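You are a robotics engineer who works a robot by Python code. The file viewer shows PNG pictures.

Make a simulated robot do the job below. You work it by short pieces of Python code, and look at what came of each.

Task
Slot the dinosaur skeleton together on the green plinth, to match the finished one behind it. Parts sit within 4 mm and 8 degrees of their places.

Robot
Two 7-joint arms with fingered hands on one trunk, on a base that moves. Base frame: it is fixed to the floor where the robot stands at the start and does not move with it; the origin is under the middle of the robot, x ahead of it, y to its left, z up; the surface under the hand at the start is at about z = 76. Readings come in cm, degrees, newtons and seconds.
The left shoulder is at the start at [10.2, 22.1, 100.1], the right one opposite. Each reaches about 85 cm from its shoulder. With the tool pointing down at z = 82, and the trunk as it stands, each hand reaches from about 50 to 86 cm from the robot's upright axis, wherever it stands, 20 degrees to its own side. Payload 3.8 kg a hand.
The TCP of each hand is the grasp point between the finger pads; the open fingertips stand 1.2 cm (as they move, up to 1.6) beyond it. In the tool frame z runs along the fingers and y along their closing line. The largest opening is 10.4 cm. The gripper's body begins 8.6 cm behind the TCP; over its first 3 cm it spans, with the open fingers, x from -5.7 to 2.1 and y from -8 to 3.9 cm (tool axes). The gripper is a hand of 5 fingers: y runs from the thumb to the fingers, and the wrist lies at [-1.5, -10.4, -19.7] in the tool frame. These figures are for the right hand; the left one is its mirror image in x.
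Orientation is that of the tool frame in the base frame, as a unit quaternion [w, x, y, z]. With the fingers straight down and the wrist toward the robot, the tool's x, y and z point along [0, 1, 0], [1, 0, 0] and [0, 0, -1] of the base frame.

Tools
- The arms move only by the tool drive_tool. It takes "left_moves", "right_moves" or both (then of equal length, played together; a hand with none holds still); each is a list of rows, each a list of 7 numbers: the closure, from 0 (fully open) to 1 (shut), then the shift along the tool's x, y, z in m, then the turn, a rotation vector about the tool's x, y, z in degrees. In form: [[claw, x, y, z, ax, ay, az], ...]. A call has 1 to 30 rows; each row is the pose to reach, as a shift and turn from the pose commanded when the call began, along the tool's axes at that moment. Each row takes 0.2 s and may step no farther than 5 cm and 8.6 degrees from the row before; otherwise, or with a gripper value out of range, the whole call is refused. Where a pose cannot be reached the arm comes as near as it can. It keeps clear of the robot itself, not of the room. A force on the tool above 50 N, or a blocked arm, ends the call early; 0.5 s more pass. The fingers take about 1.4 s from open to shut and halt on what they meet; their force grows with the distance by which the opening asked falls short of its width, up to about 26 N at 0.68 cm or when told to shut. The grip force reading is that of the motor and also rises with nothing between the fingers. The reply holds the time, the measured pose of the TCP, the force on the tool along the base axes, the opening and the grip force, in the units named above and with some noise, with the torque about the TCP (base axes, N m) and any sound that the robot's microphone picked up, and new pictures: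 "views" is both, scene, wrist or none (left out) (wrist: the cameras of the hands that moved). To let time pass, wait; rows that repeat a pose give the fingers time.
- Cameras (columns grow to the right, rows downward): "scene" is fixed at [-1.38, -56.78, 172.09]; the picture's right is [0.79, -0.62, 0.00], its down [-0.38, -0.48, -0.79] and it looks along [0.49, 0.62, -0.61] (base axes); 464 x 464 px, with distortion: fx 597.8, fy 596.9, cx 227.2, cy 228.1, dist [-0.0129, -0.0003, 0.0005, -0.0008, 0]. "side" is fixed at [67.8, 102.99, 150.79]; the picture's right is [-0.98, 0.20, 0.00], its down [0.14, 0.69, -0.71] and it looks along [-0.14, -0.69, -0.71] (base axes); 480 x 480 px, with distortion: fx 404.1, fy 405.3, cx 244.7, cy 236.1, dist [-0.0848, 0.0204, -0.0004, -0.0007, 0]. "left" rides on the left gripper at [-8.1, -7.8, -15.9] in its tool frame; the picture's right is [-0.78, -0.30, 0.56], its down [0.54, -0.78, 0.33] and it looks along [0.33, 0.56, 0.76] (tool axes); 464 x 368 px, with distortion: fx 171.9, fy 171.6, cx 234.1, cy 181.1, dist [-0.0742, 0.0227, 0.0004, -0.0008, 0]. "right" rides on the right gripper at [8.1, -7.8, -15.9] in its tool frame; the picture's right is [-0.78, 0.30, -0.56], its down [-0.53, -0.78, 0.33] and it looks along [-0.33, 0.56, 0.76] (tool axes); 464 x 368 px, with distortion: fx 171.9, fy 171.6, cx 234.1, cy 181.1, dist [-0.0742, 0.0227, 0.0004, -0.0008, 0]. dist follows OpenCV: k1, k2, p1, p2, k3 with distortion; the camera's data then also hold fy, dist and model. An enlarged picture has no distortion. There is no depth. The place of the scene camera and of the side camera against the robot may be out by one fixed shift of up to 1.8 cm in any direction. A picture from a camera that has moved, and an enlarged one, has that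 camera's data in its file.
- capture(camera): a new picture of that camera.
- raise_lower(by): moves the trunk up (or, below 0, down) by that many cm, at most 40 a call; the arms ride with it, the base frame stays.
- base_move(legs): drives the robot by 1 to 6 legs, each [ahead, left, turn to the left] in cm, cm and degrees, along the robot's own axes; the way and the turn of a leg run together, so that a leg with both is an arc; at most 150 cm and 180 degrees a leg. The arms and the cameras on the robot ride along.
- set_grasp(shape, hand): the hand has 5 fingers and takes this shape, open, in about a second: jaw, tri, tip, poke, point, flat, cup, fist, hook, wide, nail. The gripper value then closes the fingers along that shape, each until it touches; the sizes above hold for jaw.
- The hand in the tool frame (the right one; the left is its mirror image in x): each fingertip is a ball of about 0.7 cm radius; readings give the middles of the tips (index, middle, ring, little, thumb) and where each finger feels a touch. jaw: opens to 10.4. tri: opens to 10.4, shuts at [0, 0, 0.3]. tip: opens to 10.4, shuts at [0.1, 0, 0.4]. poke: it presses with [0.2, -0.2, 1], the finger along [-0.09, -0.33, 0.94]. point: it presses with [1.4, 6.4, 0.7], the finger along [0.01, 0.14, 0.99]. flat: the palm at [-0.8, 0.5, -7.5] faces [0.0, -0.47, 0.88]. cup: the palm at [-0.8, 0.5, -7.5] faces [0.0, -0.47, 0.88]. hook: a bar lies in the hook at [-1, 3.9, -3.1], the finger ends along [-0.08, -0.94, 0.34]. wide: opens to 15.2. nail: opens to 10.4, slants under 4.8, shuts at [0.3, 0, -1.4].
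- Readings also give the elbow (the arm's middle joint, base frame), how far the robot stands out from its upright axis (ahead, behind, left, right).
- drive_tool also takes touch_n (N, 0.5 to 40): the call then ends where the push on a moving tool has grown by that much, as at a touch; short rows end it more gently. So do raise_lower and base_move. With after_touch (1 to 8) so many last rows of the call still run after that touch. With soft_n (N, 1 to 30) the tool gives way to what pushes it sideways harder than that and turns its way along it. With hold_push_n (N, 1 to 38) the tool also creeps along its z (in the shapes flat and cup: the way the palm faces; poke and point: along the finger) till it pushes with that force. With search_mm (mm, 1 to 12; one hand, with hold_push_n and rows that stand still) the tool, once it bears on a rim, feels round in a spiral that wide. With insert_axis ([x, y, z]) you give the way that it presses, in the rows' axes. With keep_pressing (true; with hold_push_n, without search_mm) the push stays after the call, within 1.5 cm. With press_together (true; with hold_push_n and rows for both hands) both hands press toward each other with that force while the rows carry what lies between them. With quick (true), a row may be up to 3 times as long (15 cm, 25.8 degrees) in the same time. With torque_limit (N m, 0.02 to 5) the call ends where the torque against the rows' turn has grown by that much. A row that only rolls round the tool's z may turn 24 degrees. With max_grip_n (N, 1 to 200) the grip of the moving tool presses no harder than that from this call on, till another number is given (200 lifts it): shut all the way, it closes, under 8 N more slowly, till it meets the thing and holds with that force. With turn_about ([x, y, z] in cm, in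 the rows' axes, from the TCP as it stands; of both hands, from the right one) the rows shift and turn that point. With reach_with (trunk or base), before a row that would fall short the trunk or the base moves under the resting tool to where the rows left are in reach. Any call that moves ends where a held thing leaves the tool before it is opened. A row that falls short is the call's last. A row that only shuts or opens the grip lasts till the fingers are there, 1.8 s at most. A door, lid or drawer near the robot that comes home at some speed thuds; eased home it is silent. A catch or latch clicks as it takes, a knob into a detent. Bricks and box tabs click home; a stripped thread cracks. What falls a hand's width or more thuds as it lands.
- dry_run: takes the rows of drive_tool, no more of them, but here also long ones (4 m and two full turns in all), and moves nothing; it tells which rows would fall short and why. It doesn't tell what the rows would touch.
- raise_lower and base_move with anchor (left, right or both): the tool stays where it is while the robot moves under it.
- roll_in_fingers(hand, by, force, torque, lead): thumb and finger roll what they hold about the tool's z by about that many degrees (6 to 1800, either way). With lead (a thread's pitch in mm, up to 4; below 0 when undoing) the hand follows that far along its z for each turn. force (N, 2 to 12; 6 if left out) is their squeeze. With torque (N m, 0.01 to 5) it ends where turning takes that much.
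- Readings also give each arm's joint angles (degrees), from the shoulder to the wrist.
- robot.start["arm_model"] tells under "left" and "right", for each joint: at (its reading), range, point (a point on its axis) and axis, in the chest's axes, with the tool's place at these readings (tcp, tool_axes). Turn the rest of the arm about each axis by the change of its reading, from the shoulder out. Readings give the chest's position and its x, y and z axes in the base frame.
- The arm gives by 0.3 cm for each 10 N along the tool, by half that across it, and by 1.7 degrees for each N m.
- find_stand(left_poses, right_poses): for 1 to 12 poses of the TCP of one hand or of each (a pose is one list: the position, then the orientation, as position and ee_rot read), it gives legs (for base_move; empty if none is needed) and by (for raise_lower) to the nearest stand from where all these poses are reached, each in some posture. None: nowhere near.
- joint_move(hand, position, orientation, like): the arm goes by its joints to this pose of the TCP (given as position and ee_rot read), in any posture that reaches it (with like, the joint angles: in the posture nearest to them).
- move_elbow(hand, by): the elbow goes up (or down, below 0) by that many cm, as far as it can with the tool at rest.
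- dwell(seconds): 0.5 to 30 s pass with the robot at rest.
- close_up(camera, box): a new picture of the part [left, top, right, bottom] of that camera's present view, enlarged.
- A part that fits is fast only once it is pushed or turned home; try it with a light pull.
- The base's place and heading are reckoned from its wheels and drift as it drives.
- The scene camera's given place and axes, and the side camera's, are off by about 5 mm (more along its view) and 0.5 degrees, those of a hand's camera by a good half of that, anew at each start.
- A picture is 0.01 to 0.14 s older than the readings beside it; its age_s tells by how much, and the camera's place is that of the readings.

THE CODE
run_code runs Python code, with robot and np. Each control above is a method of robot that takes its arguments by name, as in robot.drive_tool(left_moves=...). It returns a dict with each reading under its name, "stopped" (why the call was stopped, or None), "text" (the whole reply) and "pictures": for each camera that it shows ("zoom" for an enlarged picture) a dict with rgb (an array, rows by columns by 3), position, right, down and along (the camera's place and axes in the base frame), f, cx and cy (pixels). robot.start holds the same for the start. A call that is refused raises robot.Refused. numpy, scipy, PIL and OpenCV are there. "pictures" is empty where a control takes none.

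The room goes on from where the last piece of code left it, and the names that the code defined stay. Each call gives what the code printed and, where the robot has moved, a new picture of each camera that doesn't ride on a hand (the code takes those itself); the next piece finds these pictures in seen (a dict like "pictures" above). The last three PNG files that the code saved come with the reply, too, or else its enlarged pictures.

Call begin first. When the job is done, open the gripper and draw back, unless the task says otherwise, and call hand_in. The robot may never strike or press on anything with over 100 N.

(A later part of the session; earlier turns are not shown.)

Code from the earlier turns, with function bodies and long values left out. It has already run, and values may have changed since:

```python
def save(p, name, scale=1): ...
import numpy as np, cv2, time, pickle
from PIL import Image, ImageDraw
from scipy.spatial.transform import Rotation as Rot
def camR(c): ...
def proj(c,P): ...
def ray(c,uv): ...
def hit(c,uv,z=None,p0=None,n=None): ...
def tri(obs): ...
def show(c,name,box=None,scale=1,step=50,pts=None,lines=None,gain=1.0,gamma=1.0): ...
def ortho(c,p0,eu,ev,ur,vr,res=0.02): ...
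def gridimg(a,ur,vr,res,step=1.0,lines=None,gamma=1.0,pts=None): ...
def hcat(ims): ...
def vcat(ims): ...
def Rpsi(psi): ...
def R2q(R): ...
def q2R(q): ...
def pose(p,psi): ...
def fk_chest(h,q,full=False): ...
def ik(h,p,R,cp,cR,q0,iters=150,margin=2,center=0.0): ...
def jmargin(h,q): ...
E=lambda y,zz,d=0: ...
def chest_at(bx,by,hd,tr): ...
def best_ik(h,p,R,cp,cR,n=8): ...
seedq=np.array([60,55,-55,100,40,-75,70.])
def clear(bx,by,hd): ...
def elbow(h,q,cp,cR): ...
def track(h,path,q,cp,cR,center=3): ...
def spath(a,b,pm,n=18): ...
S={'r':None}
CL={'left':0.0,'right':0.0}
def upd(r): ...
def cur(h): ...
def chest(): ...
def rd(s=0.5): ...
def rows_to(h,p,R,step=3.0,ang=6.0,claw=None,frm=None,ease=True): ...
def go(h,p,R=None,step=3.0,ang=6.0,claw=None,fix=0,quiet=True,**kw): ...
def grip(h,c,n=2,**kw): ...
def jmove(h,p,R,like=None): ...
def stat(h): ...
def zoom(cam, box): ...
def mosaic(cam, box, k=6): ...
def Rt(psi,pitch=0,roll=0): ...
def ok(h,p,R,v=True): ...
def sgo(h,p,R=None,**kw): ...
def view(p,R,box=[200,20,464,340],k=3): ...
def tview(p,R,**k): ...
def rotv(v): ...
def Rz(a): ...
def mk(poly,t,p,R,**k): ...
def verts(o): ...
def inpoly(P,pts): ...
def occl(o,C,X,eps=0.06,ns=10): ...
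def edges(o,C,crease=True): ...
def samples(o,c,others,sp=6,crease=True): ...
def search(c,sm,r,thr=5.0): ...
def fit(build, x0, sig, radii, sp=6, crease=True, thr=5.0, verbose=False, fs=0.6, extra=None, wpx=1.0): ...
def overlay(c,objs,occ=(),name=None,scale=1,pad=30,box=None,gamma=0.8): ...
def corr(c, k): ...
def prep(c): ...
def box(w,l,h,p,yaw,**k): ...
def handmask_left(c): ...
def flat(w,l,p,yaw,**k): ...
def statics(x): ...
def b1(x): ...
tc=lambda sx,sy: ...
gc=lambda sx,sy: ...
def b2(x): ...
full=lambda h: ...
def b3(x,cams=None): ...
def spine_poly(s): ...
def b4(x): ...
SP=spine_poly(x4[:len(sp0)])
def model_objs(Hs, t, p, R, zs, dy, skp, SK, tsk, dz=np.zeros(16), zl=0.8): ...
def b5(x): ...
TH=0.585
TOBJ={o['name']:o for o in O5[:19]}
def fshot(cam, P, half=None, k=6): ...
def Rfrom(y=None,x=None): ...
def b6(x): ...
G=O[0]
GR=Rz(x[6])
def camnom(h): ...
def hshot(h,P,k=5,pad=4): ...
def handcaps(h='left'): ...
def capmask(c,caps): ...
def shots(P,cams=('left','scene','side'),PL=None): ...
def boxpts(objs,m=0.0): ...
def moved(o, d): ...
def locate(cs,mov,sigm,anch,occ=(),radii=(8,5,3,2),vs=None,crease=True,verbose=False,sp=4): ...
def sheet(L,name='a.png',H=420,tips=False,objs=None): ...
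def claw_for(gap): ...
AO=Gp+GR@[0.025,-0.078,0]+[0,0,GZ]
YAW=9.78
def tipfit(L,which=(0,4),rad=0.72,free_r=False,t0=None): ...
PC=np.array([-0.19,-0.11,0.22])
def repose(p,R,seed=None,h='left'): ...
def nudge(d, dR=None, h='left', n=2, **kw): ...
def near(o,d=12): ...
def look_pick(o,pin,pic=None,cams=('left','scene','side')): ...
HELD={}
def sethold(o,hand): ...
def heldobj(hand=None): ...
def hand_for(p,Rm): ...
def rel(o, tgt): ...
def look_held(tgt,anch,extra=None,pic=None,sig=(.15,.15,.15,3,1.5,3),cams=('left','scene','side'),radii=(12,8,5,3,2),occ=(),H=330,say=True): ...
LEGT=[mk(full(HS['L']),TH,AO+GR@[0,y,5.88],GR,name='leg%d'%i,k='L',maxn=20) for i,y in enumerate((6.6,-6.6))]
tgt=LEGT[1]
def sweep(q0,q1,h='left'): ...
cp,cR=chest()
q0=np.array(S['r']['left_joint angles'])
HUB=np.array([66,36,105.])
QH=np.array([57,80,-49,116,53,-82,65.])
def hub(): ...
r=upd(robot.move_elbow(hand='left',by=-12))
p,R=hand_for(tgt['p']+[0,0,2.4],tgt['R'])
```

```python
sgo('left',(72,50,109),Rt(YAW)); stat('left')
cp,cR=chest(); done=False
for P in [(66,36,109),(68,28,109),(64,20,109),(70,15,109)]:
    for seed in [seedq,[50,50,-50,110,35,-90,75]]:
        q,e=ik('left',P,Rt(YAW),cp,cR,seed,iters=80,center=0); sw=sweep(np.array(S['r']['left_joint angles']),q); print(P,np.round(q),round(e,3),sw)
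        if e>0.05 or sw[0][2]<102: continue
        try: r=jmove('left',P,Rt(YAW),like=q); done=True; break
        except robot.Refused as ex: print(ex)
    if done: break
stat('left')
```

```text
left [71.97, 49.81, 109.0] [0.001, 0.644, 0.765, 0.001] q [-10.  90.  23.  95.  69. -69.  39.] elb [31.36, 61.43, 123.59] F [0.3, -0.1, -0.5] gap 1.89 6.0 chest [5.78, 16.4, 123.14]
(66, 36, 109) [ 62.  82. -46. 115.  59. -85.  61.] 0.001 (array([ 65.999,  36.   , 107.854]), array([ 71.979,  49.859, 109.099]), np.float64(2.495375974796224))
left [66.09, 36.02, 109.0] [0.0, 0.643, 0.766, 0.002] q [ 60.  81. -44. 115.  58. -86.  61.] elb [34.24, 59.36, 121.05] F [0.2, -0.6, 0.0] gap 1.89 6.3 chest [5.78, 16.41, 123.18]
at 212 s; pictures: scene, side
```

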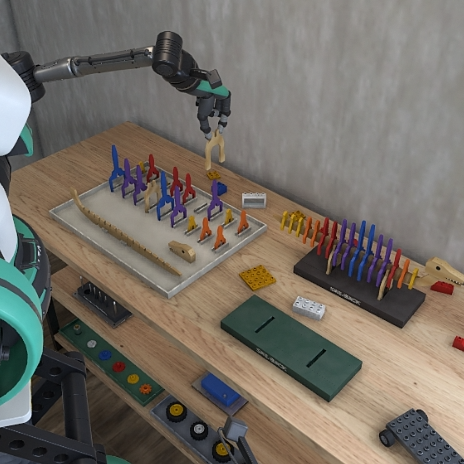

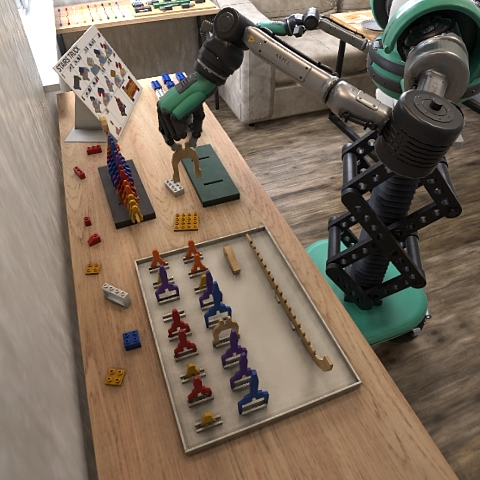

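```python
p,R=hand_for(tgt['p']+[0,0,2.4],tgt['R'])
sgo('left',[p[0],p[1],97],R); sgo('left',p,R,step=2.5); stat('left')
gpts=lambda y0,y1:np.array([AO+GR@[a,b,0] for a in(-6,6) for b in(y0,y1)])
L=look_held(tgt,[G],gpts(-14.5,-3),'a.png',H=450)
```

```text
left [60.15, -4.5, 87.54] [-0.006, 0.643, 0.766, -0.002] q [ 64.   8. -74.  71.  22. -91.  90.] elb [41.73, 27.05, 108.86] F [0.4, -0.4, 0.1] gap 1.85 6.0 chest [5.76, 16.39, 123.19]
 held left:[(221, 250), (113, 143)] scene:[(217, 237), (133, 145)] side:[(142, 178), (128, 129)] e [-0.173  0.254  2.347 -0.147  2.156 -3.023] gap 1.81
at 222 s; pictures: scene, side, a.png
```

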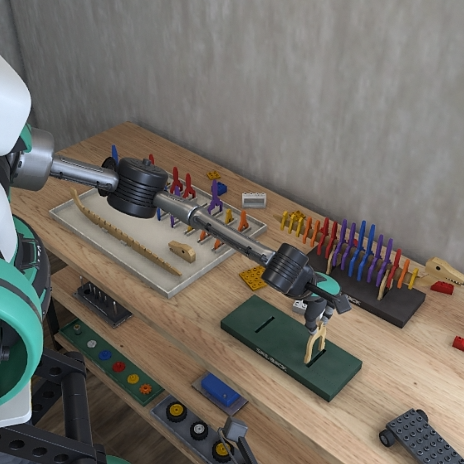

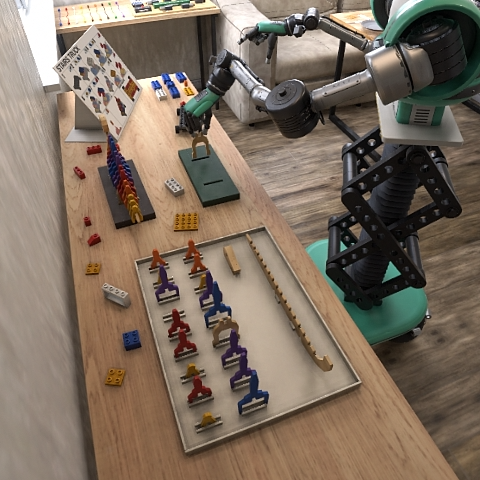

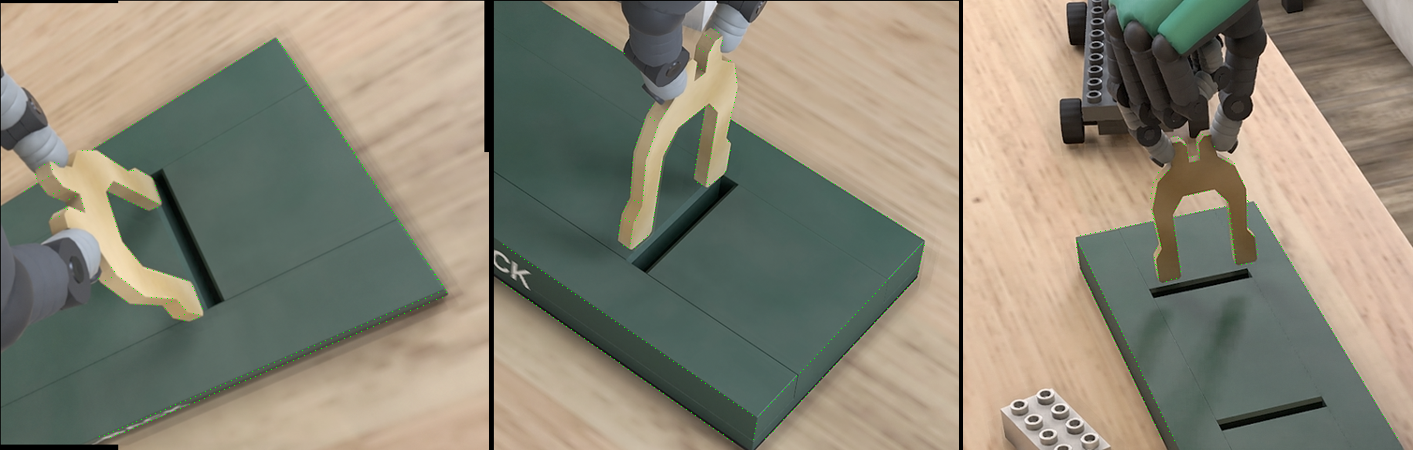

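```python
def align(L,tgt,dz,gain=1.0,rot=(1,1,1),at=(0,0,0),**kw):
    # bring the held part's point 'at' over the same point of the target, dz above it
    o=L['objs'][0]; ph=L['left'][0]; rv=Rot.from_matrix(tgt['R']@o['R'].T).as_rotvec(); rv=tgt['R']@((tgt['R'].T@rv)*np.array(rot))
    dR=Rot.from_rotvec(rv*gain).as_matrix(); at=np.array(at,float); a0=o['p']+o['R']@at; a1=tgt['p']+tgt['R']@at+[0,0,dz]
    d=a1+dR@(ph-a0)-ph; return nudge(d,dR,**kw)
r=align(L,tgt,1.7,at=(0,0,-7.2)); stat('left'); print(r['left_fingertips'],r.get('left_touch'))
L=look_held(tgt,[G],gpts(-14.5,-3),'a.png',H=400)
```

```text
left [60.25, -4.74, 86.97] [0.005, 0.624, 0.782, 0.014] q [ 64.   6. -76.  68.  20. -91.  93.] elb [42.03, 26.16, 108.68] F [0.0, -0.3, 0.0] gap 1.81 6.1 chest [5.69, 16.38, 123.18]
[[-0.03, 1.6, 0.3], [0.84, -0.24, -5.83], [2.52, -0.35, -6.57], [3.78, -0.46, -7.06], [-0.03, -1.67, 0.31]] [[-0.07, 1.3, 0.46], None, None, None, [0.01, -1.27, 0.41]]
 held left:[(61, 250), (96, 141)] scene:[(197, 209), (131, 143)] side:[(158, 171), (130, 131)] e [ 0.035 -0.104  1.682 -0.089 -1.687  5.825] gap 1.81
at 227 s; pictures: scene, side, a.png
```

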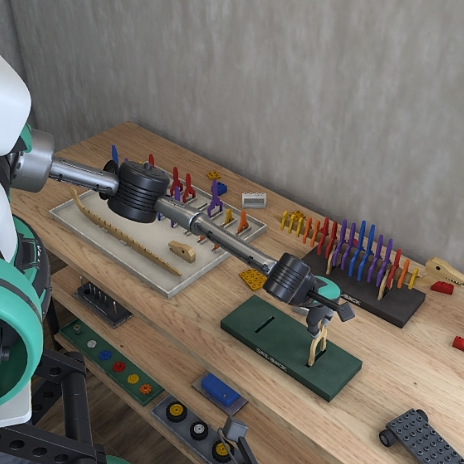

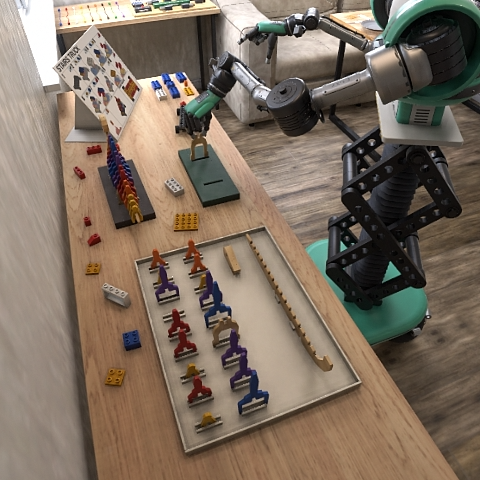

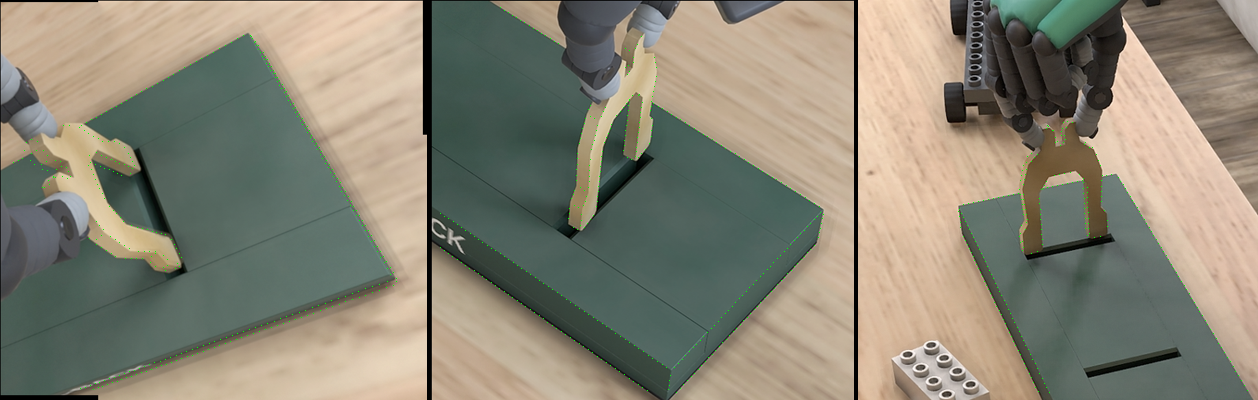

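```python
o=L['objs'][0]; ims=[]
for i in range(4):
    rd(0.5); caps=handcaps(); c=capmask(hshot('left',boxpts([o]),k=4,pad=1),caps); c2=capmask(fshot('scene',boxpts([o])),caps)
    L2=locate([c,c2],[o],(.3,.3,.2,3,3,5),[G],radii=(16,12,8,5,3,2)); print(L2['q'],rel(L2['objs'][0],tgt),S['r']['left_finger_gap'],S['r']['time_s'])
    ims.append(overlay(L2['cams'][0],L2['objs'],scale=1.0,box=[0,0,464,368]))
hcat(ims[:3]).save('a.png')
```

```text
left:[(164, 183), (43, 60)] scene:[(196, 207), (49, 58)] [ 0.007 -0.039  1.708  0.334 -1.867  2.945] 1.86 229.4
left:[(164, 183), (39, 60)] scene:[(197, 208), (50, 58)] [ 0.008 -0.039  1.707  0.331 -1.865  2.946] 1.86 230.5
left:[(165, 183), (40, 60)] scene:[(196, 207), (49, 58)] [ 0.009 -0.038  1.705  0.333 -1.868  2.942] 1.86 231.8
left:[(165, 183), (42, 60)] scene:[(197, 208), (49, 58)] [ 0.007 -0.039  1.707  0.334 -1.866  2.944] 1.86 232.8
at 233 s; pictures: scene, side, a.png
```

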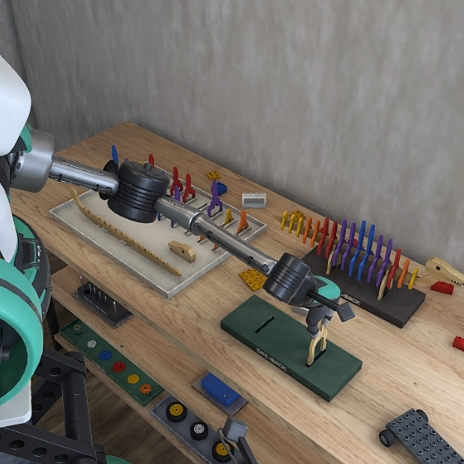

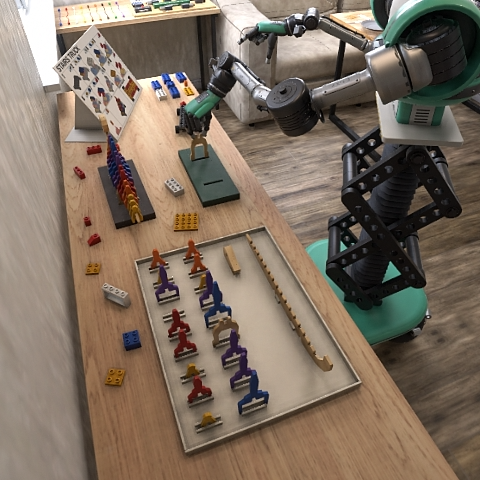

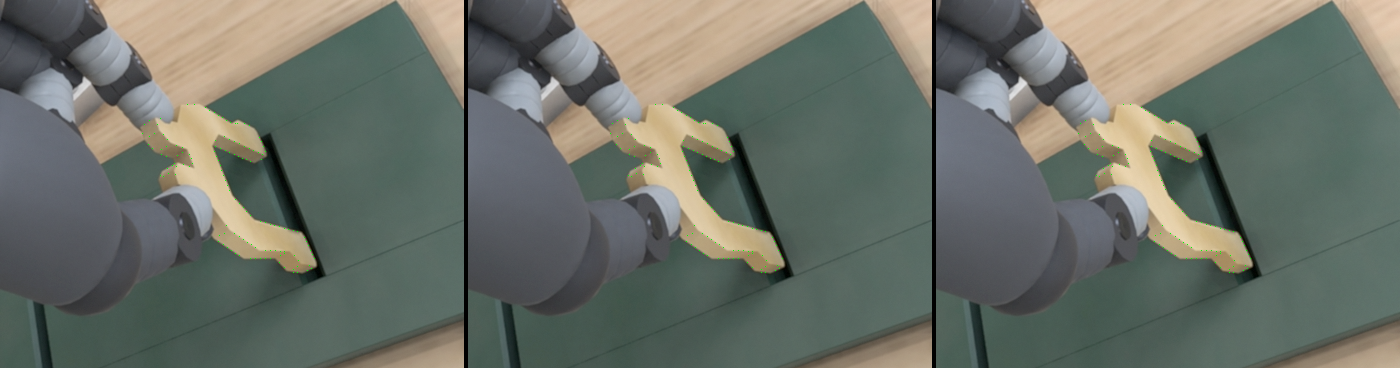

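```python
sethold(L2['objs'][0],L2['left'])
r=align(L2,tgt,1.7,at=(0,0,-7.2))
o=dict(tgt,p=tgt['p']+[0,0,1.7],piv=(0,0,0.8))
for i in range(10):
    caps=handcaps(); c=capmask(hshot('left',boxpts([o]),k=4,pad=1),caps)
    L2=locate([c],[o],(.05,.05,.05,3,3,5),[G],radii=(16,12,8,5,3,2)); r=S['r']; print(L2['q'],rel(L2['objs'][0],tgt),r['left_finger_gap'],r['left_finger_force'],r['time_s'],r['left_fingertips'][0],r['left_fingertips'][4])
    rd(0.5)
```

```text
left:[(156, 181), (39, 61)] [ 0.103  0.036  1.752 -0.231 -0.374  0.359] 1.86 6.1 235.8 [0.04, 1.58, 0.42] [-0.07, -1.83, 0.26]
left:[(162, 187), (35, 58)] [ 0.109  0.054  1.76   0.481  0.802 -1.419] 1.86 6.2 236.6 [0.04, 1.58, 0.42] [0.09, -1.67, 0.31]
left:[(164, 187), (36, 58)] [ 0.11   0.051  1.76   0.451  0.769 -1.294] 1.82 5.9 237.4 [0.04, 1.58, 0.42] [0.09, -1.67, 0.31]
left:[(162, 187), (35, 58)] [ 0.109  0.051  1.76   0.453  0.776 -1.285] 1.82 6.1 238.3 [0.04, 1.58, 0.42] [0.09, -1.67, 0.31]
left:[(163, 187), (36, 58)] [ 0.109  0.052  1.761  0.459  0.765 -1.287] 1.82 5.6 239.1 [0.04, 1.58, 0.42] [0.09, -1.67, 0.31]
left:[(161, 188), (36, 58)] [ 0.114  0.033  1.754  0.23   0.691 -0.264] 1.82 5.9 239.9 [0.04, 1.58, 0.42] [0.09, -1.67, 0.31]
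left:[(159, 187), (37, 58)] [0.114 0.013 1.751 0.074 0.591 0.599] 1.81 5.9 240.7 [0.04, 1.58, 0.42] [0.02, -1.74, 0.22]
left:[(159, 187), (37, 58)] [0.115 0.013 1.751 0.069 0.607 0.595] 1.81 5.8 241.5 [0.04, 1.58, 0.42] [0.02, -1.74, 0.22]
left:[(160, 187), (37, 58)] [0.115 0.013 1.752 0.072 0.597 0.591] 1.81 6.2 242.3 [0.04, 1.58, 0.42] [0.02, -1.74, 0.22]
left:[(159, 187), (37, 58)] [0.114 0.013 1.752 0.073 0.597 0.594] 1.81 5.6 243.2 [0.04, 1.58, 0.42] [0.02, -1.74, 0.22]
at 244 s; pictures: scene, side, 446_zoom.png, 448_zoom.png, 450_zoom.png
```

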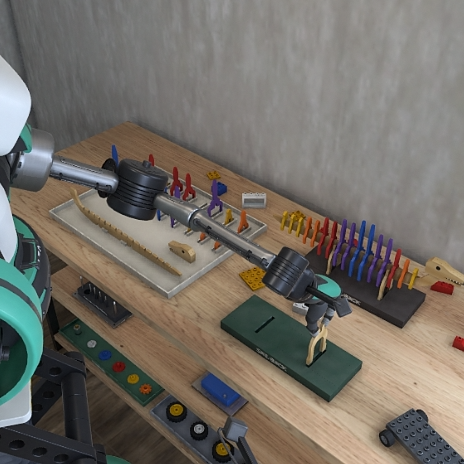

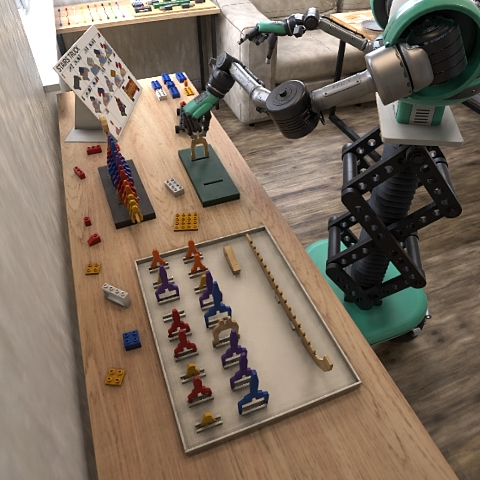

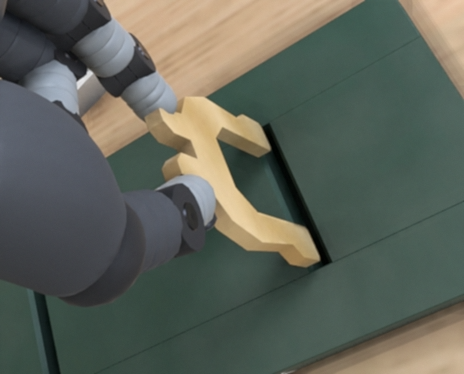

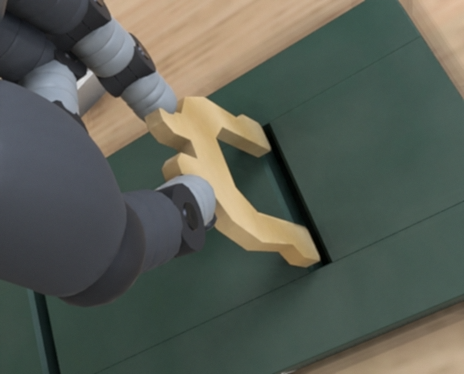

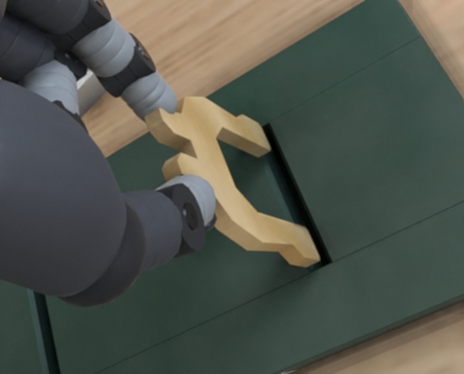

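```python
def tiny(): Image.new('RGB',(8,8)).save('t.png')
z0=cur('left')[0][2]
r=nudge([-0.06,0,-2.1],step=0.15,touch_n=3); print(r['stopped'],'went',z0-cur('left')[0][2],r['left_contact_force']); print([l for l in r['text'].split('\n') if 'sound' in l or 'touch' in l])
r=rd(1); print(r['left_mean force'],r['left_finger_gap'])
L=look_held(tgt,[G],gpts(-14.5,-3),'a.png',H=400,occ=())
```

```text
stopped in row 15 (left hand): the force on the tool changed by as much as was asked; the commanded pose now lies on the row's line, as far along as the tool got went 1.8299999999999983 [-0.5, 0.7, 1.4]
['left_touch: [[0.01, 1.21, 0.45], -, -, -, [0.01, -1.16, 0.35]]']
[-0.11, -0.16, 1.52] 1.95
 held left:[(167, 190), (91, 145)] scene:[(149, 162), (127, 138)] side:[(135, 142), (125, 126)] e [-0.01  -0.067 -0.008  0.086  0.106  0.017] gap 1.95
at 253 s; pictures: scene, side, a.png
```

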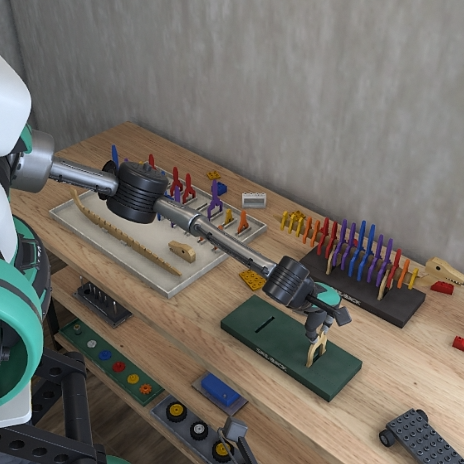

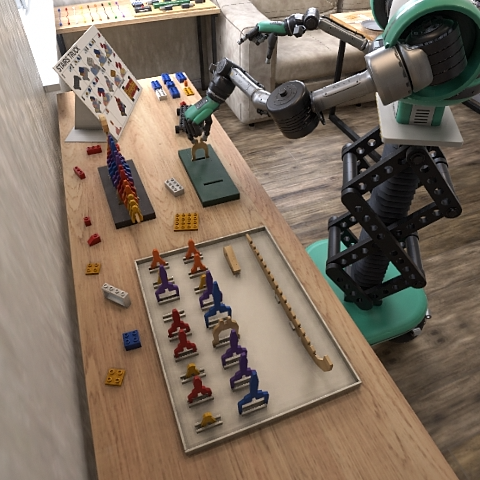

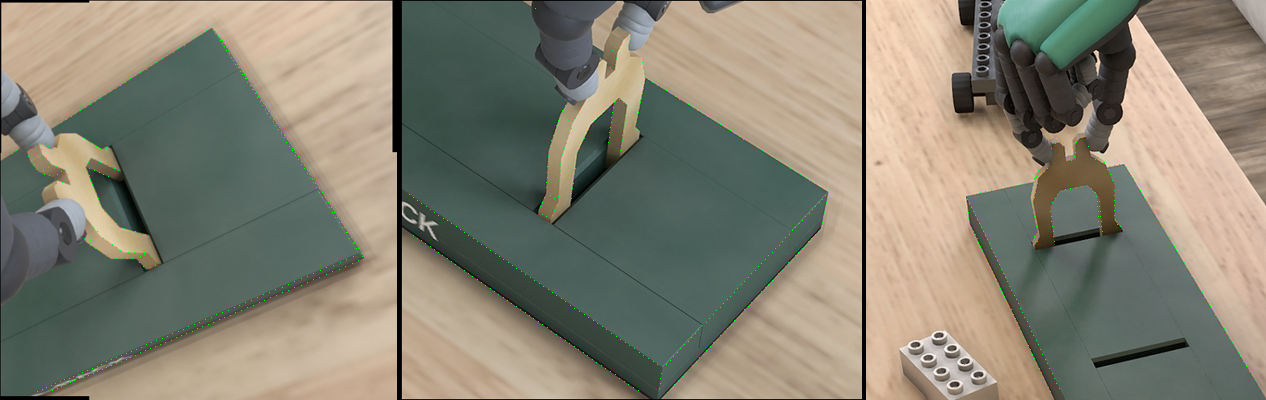

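```python
def snd(r): return [l for l in r['text'].split('\n') if 'sound' in l.lower() or 'click' in l.lower() or 'thud' in l.lower()]
z0=cur('left')[0][2]
r=nudge([0,0,-0.4],step=0.05,touch_n=5); print(r['stopped'],cur('left')[0][2]-z0,snd(r)); print(rd(1)['left_mean force'])
for i in range(6):
    r=nudge([0,0,0.1],n=4); print(round(cur('left')[0][2]-z0,2),r['left_mean force'],snd(r),r['left_finger_gap'])
L=look_held(tgt,[G],gpts(-14.5,-3)); tiny()
```

```text
None 0.030000000000001137 []
[0.18, 0.08, 6.3]
0.05 [-0.63, -0.32, 5.07] [] 1.91
-0.05 [0.37, -0.33, 3.03] [] 1.82
-0.04 [0.32, -0.1, 3.09] [] 1.82
0.0 [-0.08, 0.1, 1.35] [] 1.81
0.16 [0.25, 0.23, 0.15] [] 1.81
0.21 [-0.1, 0.37, -0.04] [] 1.81
 held left:[(179, 205), (87, 143)] scene:[(164, 180), (128, 139)] side:[(133, 141), (125, 126)] e [-0.029  0.     0.162 -0.238  0.288  0.069] gap 1.81
at 266 s; pictures: scene, side, t.png
```

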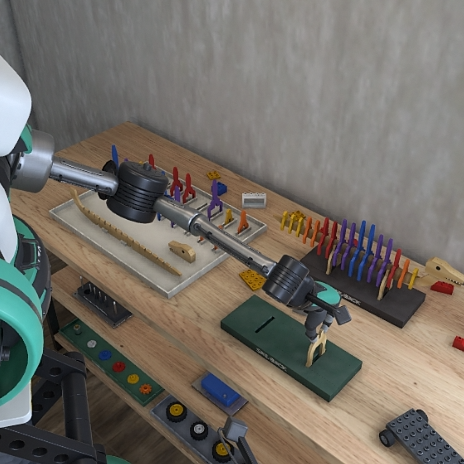

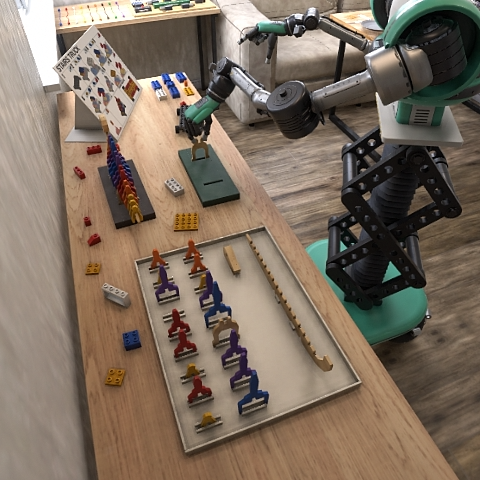

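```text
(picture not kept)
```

```python
PLACED={}
r=nudge([0,0,-0.2],step=0.1,n=3); print(r['left_mean force'])
r=grip('left',0.64,n=3); print(r['left_finger_gap'],snd(r))
r=nudge([0,0,4],step=1.0)
def check(objs,anch,extra=None,pic=None,sig=(.1,.15,.1,2,1,2),cams=('left','scene','side'),H=330,radii=(8,5,3,2),tg=None,occ=()):
    P=boxpts(objs,0.3)
    if extra is not None: P=np.vstack([P,extra])
    cs=shots(P,cams); L=locate(cs,objs,sig,anch,occ,radii=radii); print(' check',L['q'])
    for o,o2 in zip(tg or objs,L['objs']): print('   ',o['name'],rel(o2,o))
    if pic: sheet(L,pic,H=H)
    return L
L=check([tgt],[G],gpts(-14.5,-3),'a.png'); PLACED['leg1']=L['objs'][0]; del TOBJ['f5']
```

```text
[0.78, -0.35, 1.89]
3.5 []
 check left:[(188, 209), (88, 146)] scene:[(206, 223), (124, 139)] side:[(149, 160), (127, 128)]
    leg1 [-0.053 -0.028 -0.008 -0.063  0.04  -0.334]
at 274 s; pictures: scene, side, a.png
```

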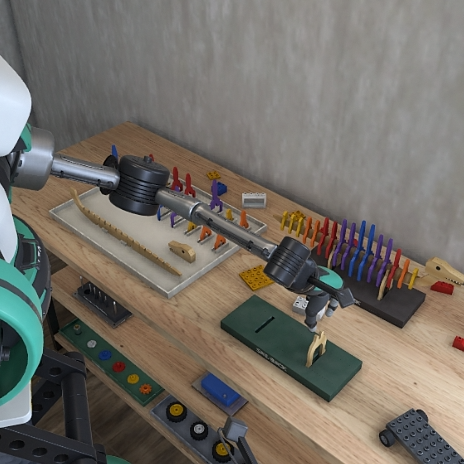

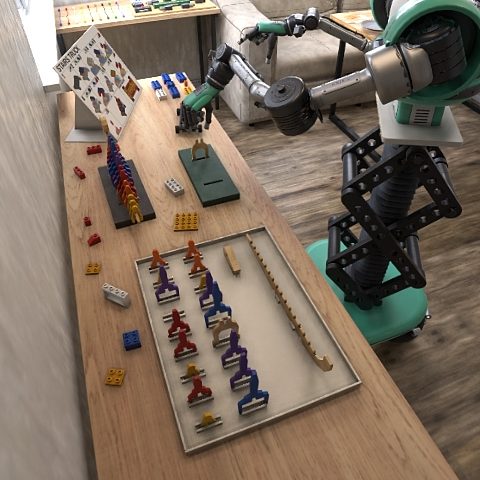

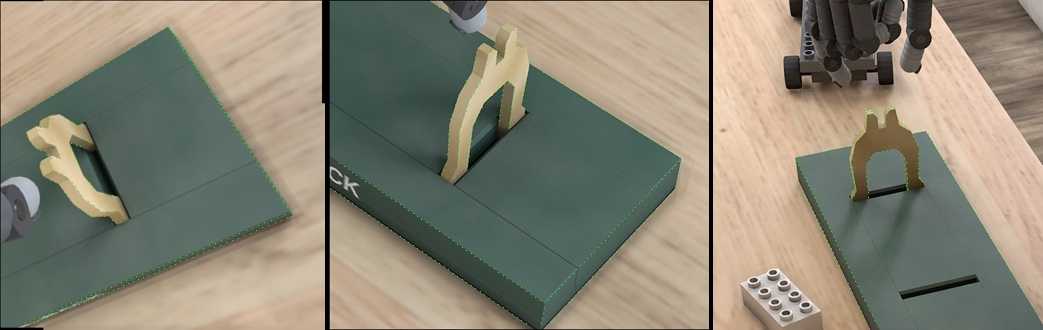

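```python
src=r'''
PINZ={'L':0.8,'Y':1.55,'O':2.3,'R':3.45,'P':5.75,'B':7.25}; WID={'L':2.4,'Y':1.5,'O':1.5,'R':1.5,'P':1.4,'B':1.4}
def qnow(): return np.array(S['r']['left_joint angles'])
def to_tray(P,R,zt=103):
    p,R0=cur('left')
    if p[2]<zt-3: sgo('left',[p[0],p[1],min(zt,max(p[2]+3,100))],R0)
    mid=np.array([64,32,zt])
    if cur('left')[0][1]<25: sgo('left',mid,R,step=4)
    sgo('left',[P[0],P[1],zt],R,step=4)
def pick(name,roll=0,force=6,pic='a.png',pinz=None):
    o=TOBJ[name]; k=o['k']; pz=PINZ[k] if pinz is None else pinz; pin=o['p']+o['R']@[0,0,pz]; R=Rt(YAW,0,roll); P=pin-R@PC; top=o['poly'][:,1].max()-pz
    c=claw_for(WID[k]+1.2)
    if abs(CL['left']-c)>0.01: grip('left',c,n=3)
    to_tray(P,R); sgo('left',P+[0,0,top+4],R,step=3); r=sgo('left',P+[0,0,top+0.9],R,step=1.5)
    L=look_pick(o,pin); e=L['err']; assert np.linalg.norm(e[:2])<0.6 and abs(e[2]+top+0.9)<0.6
    r=nudge([e[0],e[1],0],n=1); r=nudge([0,0,e[2]],step=0.6,touch_n=3)
    if r['stopped']: print('STOP',r['stopped']); look_pick(o,pin,pic); raise RuntimeError('touched')
    for i in range(3):
        L=look_pick(o,pin); e=L['err']@o['R']
        if abs(e[1])<0.06 and abs(e[0])<0.12 and abs(e[2])<0.12: break
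        assert np.linalg.norm(e)<0.5; nudge(L['err'])
    r=grip('left',1.0,n=3,max_grip_n=force); print(' grip',r['left_finger_gap'],r['left_finger_force'],r.get('left_touch'))
    assert r['left_finger_gap']>0.4
    o2=dict(L['objs'][0],piv=(0,0,pz),maxn=30); sethold(o2,L['left']); HELD['Rg']=HELD['R'].copy(); HELD['name']=name
    nudge([0,0,1.5],step=0.5,n=1); p,_=cur('left'); zt=max(97,91.5+pz-o['poly'][:,1].min()+1.5); sgo('left',[p[0],p[1],zt],R,step=2.5)
    del TOBJ[name]; print(' lifted gap',S['r']['left_finger_gap'],np.round(qnow()))
def to_plinth(P,R):
    P=np.array(P,float); p,R0=cur('left'); mid=np.array([63,28,max(P[2],p[2])])
    def both():
        rows=rows_to('left',mid,R,step=5,ease=False); p0,R0=cur('left'); n=int(np.linalg.norm(P-mid)/5)+1
        rows+=[rows[-1][:1]+[float(a) for a in R0.T@(mid+(P-mid)*i/n-p0)/100]+rows[-1][4:] for i in range(1,n+1)]
        return 'every row is in reach' in robot.dry_run(left_moves=rows)['text']
    if qnow()[1]>86 or not both():
        sgo('left',[p[0],p[1],109],R0); cp,cR=chest(); done=False
        for rep in range(2):
            for Ph in [(66,36,109),(68,28,109),(66,42,109),(64,20,109)]:
                q,e=ik('left',Ph,R,cp,cR,seedq,iters=80,center=0); sw=sweep(qnow(),q)
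                if e>0.05 or sw[0][2]<103 or sw[2]>22: continue
                try: jmove('left',Ph,R,like=q); done=True; break
                except robot.Refused as ex: print(' refused',Ph)
            if done: break
            sgo('left',[71,52,109],R0)
        print(' hub',np.round(qnow())); mid[2]=max(P[2],104); assert done and both()
    sgo('left',mid,R,step=3.5); sgo('left',P,R,step=3.5)
'''
open('lib9.py','w').write(src); exec(src)
pick('n3',roll=6)
tgt=LEGT[0]; p,R=hand_for(tgt['p']+[0,0,2.2],tgt['R']); to_plinth([p[0],p[1],99],R); sgo('left',p,R,step=2.5); stat('left')
L=look_held(tgt,[G,PLACED['leg1']],gpts(2,14.5),'a.png',H=400)
```

```text
left stopped: None err 0.41 cm 0.18 deg [64.07, 32.4, 102.98] [ 58.  74. -52. 119.  47. -91.  68.] [0.6, -0.2, 0.3]
left stopped: None err 0.43 cm 0.18 deg [62.69, 59.66, 102.79] [ 55. 115. -65. 108.  74. -47.  38.] [-0.2, -0.1, 1.0]
pick n3 left:[(207, 267), (223, 244)] scene:[(165, 172), (792, 889)] side:[(133, 157), (377, 446)] part d [ 0.002  0.001  0.002 -0.025  0.003  0.069] 
 tips [-0.001  2.587  0.431  0.02  -2.672  0.233] [67, 43] hand-read [0.093 0.132 0.049] err [-0.081 -0.116 -1.472]
pick n3 left:[(195, 249), (195, 214)] scene:[(160, 165), (751, 850)] side:[(104, 123), (391, 460)] part d [ 0.001  0.008  0.003 -0.069  0.004 -0.004] 
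 tips [-0.043  2.492  0.332  0.034 -2.669  0.239] [63, 51] hand-read [0.021 0.06  0.133] err [-0.007  0.07  -0.218]
pick n3 left:[(215, 267), (194, 215)] scene:[(160, 166), (746, 848)] side:[(95, 115), (388, 457)] part d [ 0.001  0.006  0.002 -0.073  0.008  0.004] 
 tips [-0.05   2.478  0.338  0.031 -2.678  0.216] [65, 52] hand-read [0.005 0.066 0.007] err [-0.013 -0.071  0.019]
pick n3 left:[(202, 255), (194, 217)] scene:[(158, 166), (744, 848)] side:[(102, 122), (390, 461)] part d [-0.     0.008  0.002 -0.082 -0.006  0.015] 
 tips [-0.044  2.49   0.349  0.031 -2.671  0.232] [64, 53] hand-read [-0.035  0.105  0.049] err [ 0.047 -0.014 -0.051]
 grip 1.4 5.9 [[0.04, 1.11, 0.47], None, None, None, [0.02, -1.31, 0.43]]
 lifted gap 1.4 [ 54. 114. -67. 108.  71. -44.  41.]
 hub [ 64.  77. -48. 114.  54. -92.  59.]
left [57.98, 8.33, 87.53] [-0.039, 0.644, 0.763, 0.036] q [ 58.  30. -74.  99.  22. -99.  90.] elb [42.79, 38.77, 108.06] F [-0.5, 0.9, 0.2] gap 1.53 5.8 chest [5.74, 16.36, 123.12]
 held left:[(236, 268), (54, 75)] scene:[(209, 224), (90, 93)] side:[(172, 187), (286, 293)] e [-0.159  0.102  2.063 -0.042  0.749 -0.255] gap 1.53
at 312 s; pictures: scene, side, a.png
```

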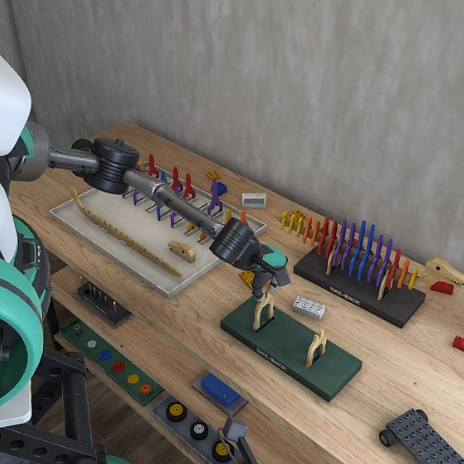

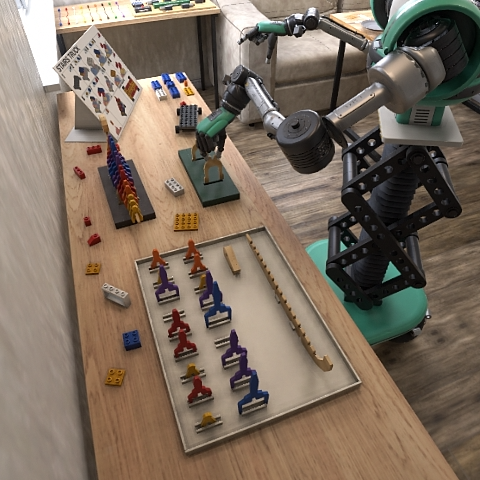

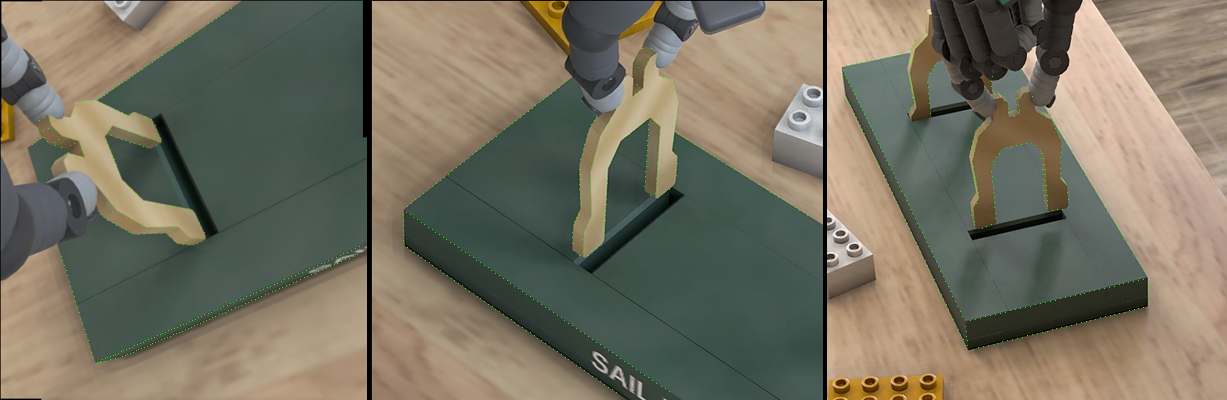

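```python
src=r'''
def err_at(L,tgt,at):
    o=L['objs'][0]; at=np.array(at,float); return (o['p']+o['R']@at-tgt['p']-tgt['R']@at)@tgt['R']
def servo(L,tgt,dz,at,anch,extra,tol=0.05,n=4,rtol=1.3,occ=()):
    for i in range(n):
        e=err_at(L,tgt,at); a=L['e'][3:]
        if i>0 and np.abs(e[:2]).max()<tol and abs(e[2]-dz)<0.15 and np.abs(a).max()<2.2: break
        assert np.linalg.norm(e[:2])<1.0 and np.abs(a).max()<12
        align(L,tgt,dz,gain=0.7,rot=tuple(float(abs(v)>rtol) for v in a),at=at); L=look_held(tgt,anch,extra,occ=occ)
    print(' at entry',err_at(L,tgt,at)); return L
def lower(L,tgt,at,over=0.15,touch=2.5,step=0.15):
    e=err_at(L,tgt,at); d=-tgt['R']@e+[0,0,-over]; z0=cur('left')[0][2]; assert np.linalg.norm(e[:2])<0.2
    nudge([d[0],d[1],0],n=1)
    r=nudge([0,0,d[2]],step=step,touch_n=touch); f=rd(1)['left_mean force']; print(' lower',round(d[2],2),'went',round(cur('left')[0][2]-z0,2),'touch' if r['stopped'] else None,f,snd(r)); return r
'''
open('lib10.py','w').write(src); exec(src)
anch=[G,PLACED['leg1']]; ex_=gpts(2,14.5)
L=servo(L,tgt,1.7,(0,0,-7.2),anch,ex_)
r=lower(L,tgt,(0,0,-7.2))
L=look_held(tgt,anch,ex_)
if abs(L['e'][2])<0.12:
    r=grip('left',0.64,n=3); nudge([0,0,4],step=1.0)
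    L=check([tgt],anch,ex_,'a.png'); PLACED['leg0']=L['objs'][0]
else: sheet(L)
```

```text
held left:[(242, 275), (56, 75)] scene:[(210, 222), (93, 94)] side:[(176, 184), (281, 289)] e [ 0.129  0.007  1.686 -0.015  0.738 -0.263] gap 1.53
 at entry [0.037 0.006 1.687]
 lower -1.84 went -1.81 touch [-0.11, -0.1, 1.45] []
 held left:[(189, 223), (55, 74)] scene:[(163, 174), (98, 98)] side:[(137, 143), (273, 278)] e [ 0.034 -0.035  0.029  0.137  0.747  0.153] gap 1.71
 check left:[(202, 221), (69, 87)] scene:[(192, 204), (101, 101)] side:[(160, 164), (323, 330)]
    leg0 [-0.04   0.002 -0.005 -0.039  0.017 -0.063]
at 329 s; pictures: scene, side, a.png
```

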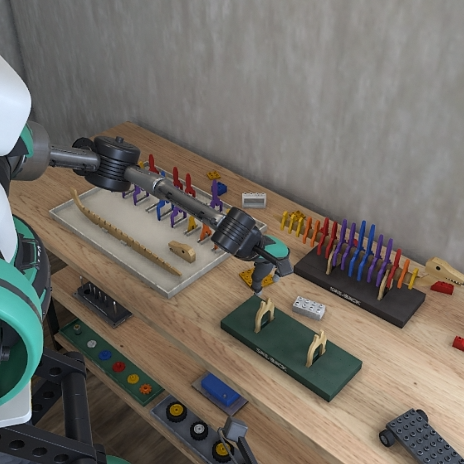

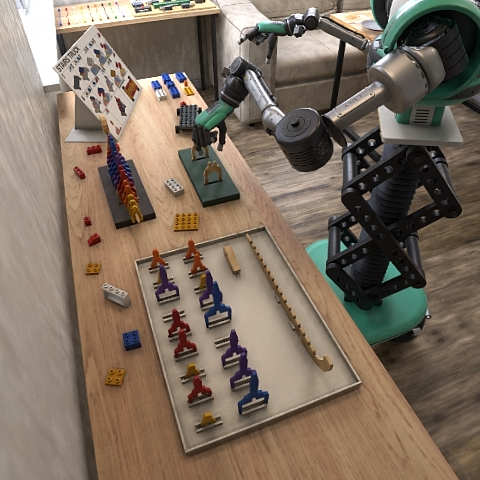

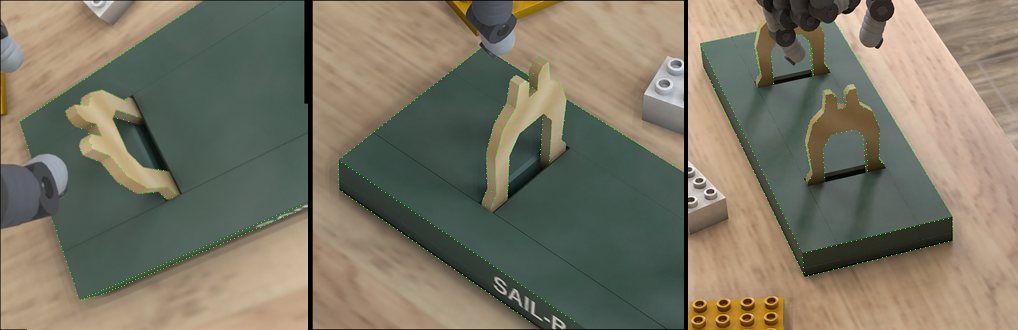

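```python
P_=SP; cr=P_[:,0]*np.roll(P_[:,1],-1)-np.roll(P_[:,0],-1)*P_[:,1]; A_=cr.sum()/2; com=((P_+np.roll(P_,-1,0))*cr[:,None]).sum(0)/(6*A_); print('area',A_,'com',com)
p,R=cur('left'); sgo('left',[p[0],p[1],100],Rt(YAW))
r=upd(robot.set_grasp(shape='tri',hand='left')); CL['left']=0; grip('left',0.75,n=3); print(S['r']['left_fingertips'],S['r']['left_finger_gap'])
o=TOBJ['spine']; UG=-1.0; pin=o['p']+o['R']@[UG,0,1.55]; print(pin)
def path_rows(W,step=3.0,ang=6.0,frm=None):
    p0,R0=cur('left') if frm is None else frm; rows=[]; pa,Ra=p0,R0
    for pb,Rb in W:
        pb=np.array(pb,float); rv=Rot.from_matrix(Ra.T@Rb).as_rotvec(); n=int(np.ceil(max(np.linalg.norm(pb-pa)/step,np.degrees(np.linalg.norm(rv))/ang,1)))
        for i in range(1,n+1):
            Rm=Ra@Rot.from_rotvec(rv*i/n).as_matrix(); rows.append([float(CL['left'])]+[float(a) for a in R0.T@(pa+(pb-pa)*i/n-p0)/100]+[float(a) for a in np.degrees(Rot.from_matrix(R0.T@Rm).as_rotvec())])
        pa,Ra=pb,Rb
    return rows
Pg=pin-Rt(YAW-180)@PC
WOUT=[((57,14,100),Rt(-30)),((55,26,100),Rt(-80)),((52,40,99),Rt(-130)),((Pg[0],Pg[1],96),Rt(YAW-179.5))]
t=robot.dry_run(left_moves=path_rows(WOUT+[(Pg,Rt(YAW-179.5))],step=8,ang=15))['text']; print(t)
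cp,cR=chest(); W=[(cur('left')[0],Rt(YAW))]+WOUT+[(Pg+[0,0,8],Rt(YAW-180)),(Pg,Rt(YAW-180))]; pth=[]
for (a,Ra),(b,Rb) in zip(W[:-1],W[1:]):
    for s in np.linspace(0,1,5)[1:]: pth.append((np.array(a)+(np.array(b)-np.array(a))*s,Ra@Rot.from_rotvec(Rot.from_matrix(Ra.T@Rb).as_rotvec()*s).as_matrix()))
m,Q=track('left',pth,qnow(),cp,cR); print(m); print(np.round(Q[3::4])); tiny()
```

```text
area -103.79241171220457 com [-1.436  1.878]
[[-0.94, 1.97, 0.36], [0.91, 1.96, 0.4], [2.49, -0.61, -5.44], [3.66, -0.79, -6.22], [-0.04, -2.08, 0.28]] 2.44
[48.789 54.703 78.026]
every row is in reach
left fingertips at the last pose, as now bent (base frame): [[46.7, 55.1, 77.7], [47.0, 53.3, 77.7], [50.0, 52.3, 83.6], [50.3, 51.2, 84.3], [50.9, 55.0, 77.8]]
8.276342536571278
[[  70.   62.  -70.  124.   51.  -72.   55.]
 [  66.   87.  -67.  118.  106.  -55.  -34.]
 [  63.   91.  -66.  101.  126.  -89. -101.]
 [  53.   97.  -65.   94.  112. -107. -150.]
 [  45.   89.  -69.   87.  108.  -95. -155.]
 [  39.   80.  -70.   77.  105.  -88. -159.]]
at 336 s; pictures: scene, side, t.png
```

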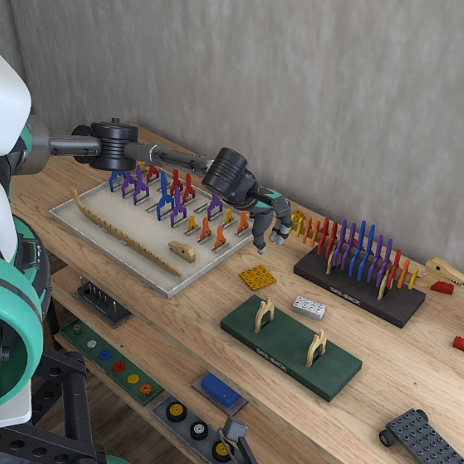

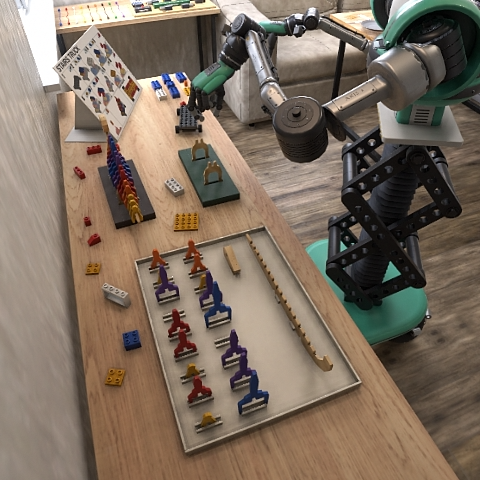

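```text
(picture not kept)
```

```python
UG=-1.25; pin=o['p']+o['R']@[UG,0,1.6]; Rg=Rt(YAW-180); Pg=pin-Rg@PC
for p,R in WOUT: sgo('left',p,R,step=3,ang=6); stat('left')
sgo('left',Pg+[0,0,9],Rg,step=2); stat('left')
SPTG=mk(SP,TH,(PLACED['leg0']['p']+PLACED['leg1']['p'])/2-[0,0,0.83],GR@Rz(-90),name='spine',maxn=12); print(SPTG['p'],AO)
Pp=SPTG['p']+SPTG['R']@[UG,0,1.6]-Rt(YAW)@PC
WBACK=[((Pg[0],Pg[1],98),Rg),((52,42,100),Rt(-130)),((55,28,100),Rt(-80)),((57,14,100),Rt(-30)),((Pp[0],Pp[1],97),Rt(YAW)),(Pp,Rt(YAW))]
print(robot.dry_run(left_moves=path_rows([(Pg,Rg)]+WBACK,step=9,ang=15))['text']); tiny()
```

```text
left [57.06, 14.02, 99.75] [0.001, 0.866, 0.5, -0.001] q [ 58.  59. -57. 123.  48. -76.  51.] elb [40.05, 52.06, 114.25] F [-0.5, 0.0, -0.6] gap 2.49 0.0 chest [5.72, 16.39, 123.15]
left [55.25, 25.9, 100.17] [-0.002, 0.996, 0.089, 0.0] q [ 51.  85. -51. 117. 105. -56. -33.] elb [32.45, 60.72, 121.21] F [-0.3, -0.6, -0.7] gap 2.49 0.0 chest [5.73, 16.37, 123.15]
left [51.85, 40.08, 98.85] [0.001, 0.939, -0.343, 0.001] q [  47.   92.  -51.  101.  126.  -89. -101.] elb [30.5, 61.5, 123.23] F [-0.1, 0.8, -0.6] gap 2.49 0.0 chest [5.72, 16.38, 123.15]
left [48.55, 54.64, 96.11] [0.002, 0.768, -0.641, 0.001] q [  42.   98.  -55.   94.  114. -105. -151.] elb [28.85, 62.59, 125.4] F [0.4, 0.3, -1.0] gap 2.49 0.0 chest [5.72, 16.38, 123.15]
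left [48.99, 54.56, 87.24] [0.0, 0.765, -0.644, 0.0] q [  37.   90.  -59.   87.  108.  -97. -154.] elb [30.91, 61.7, 121.66] F [-0.1, -0.2, -0.2] gap 2.49 0.0 chest [5.71, 16.38, 123.15]
[59.005  1.82  83.3  ] [59.049  1.84  78.257]
every row is in reach
left fingertips at the last pose, as now bent (base frame): [[60.9, 2.4, 84.5], [60.6, 4.2, 84.6], [57.7, 5.3, 90.5], [57.4, 6.3, 91.2], [56.7, 2.6, 84.7]]
at 349 s; pictures: scene, side, t.png
```

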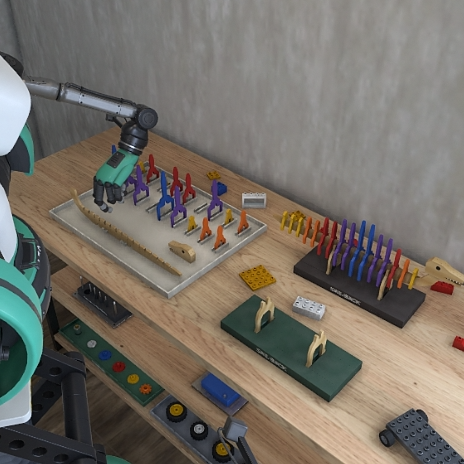

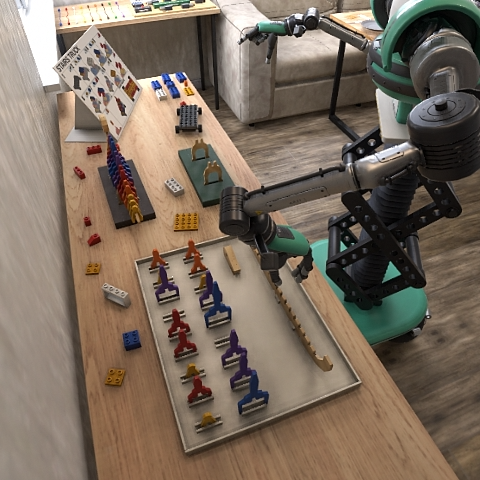

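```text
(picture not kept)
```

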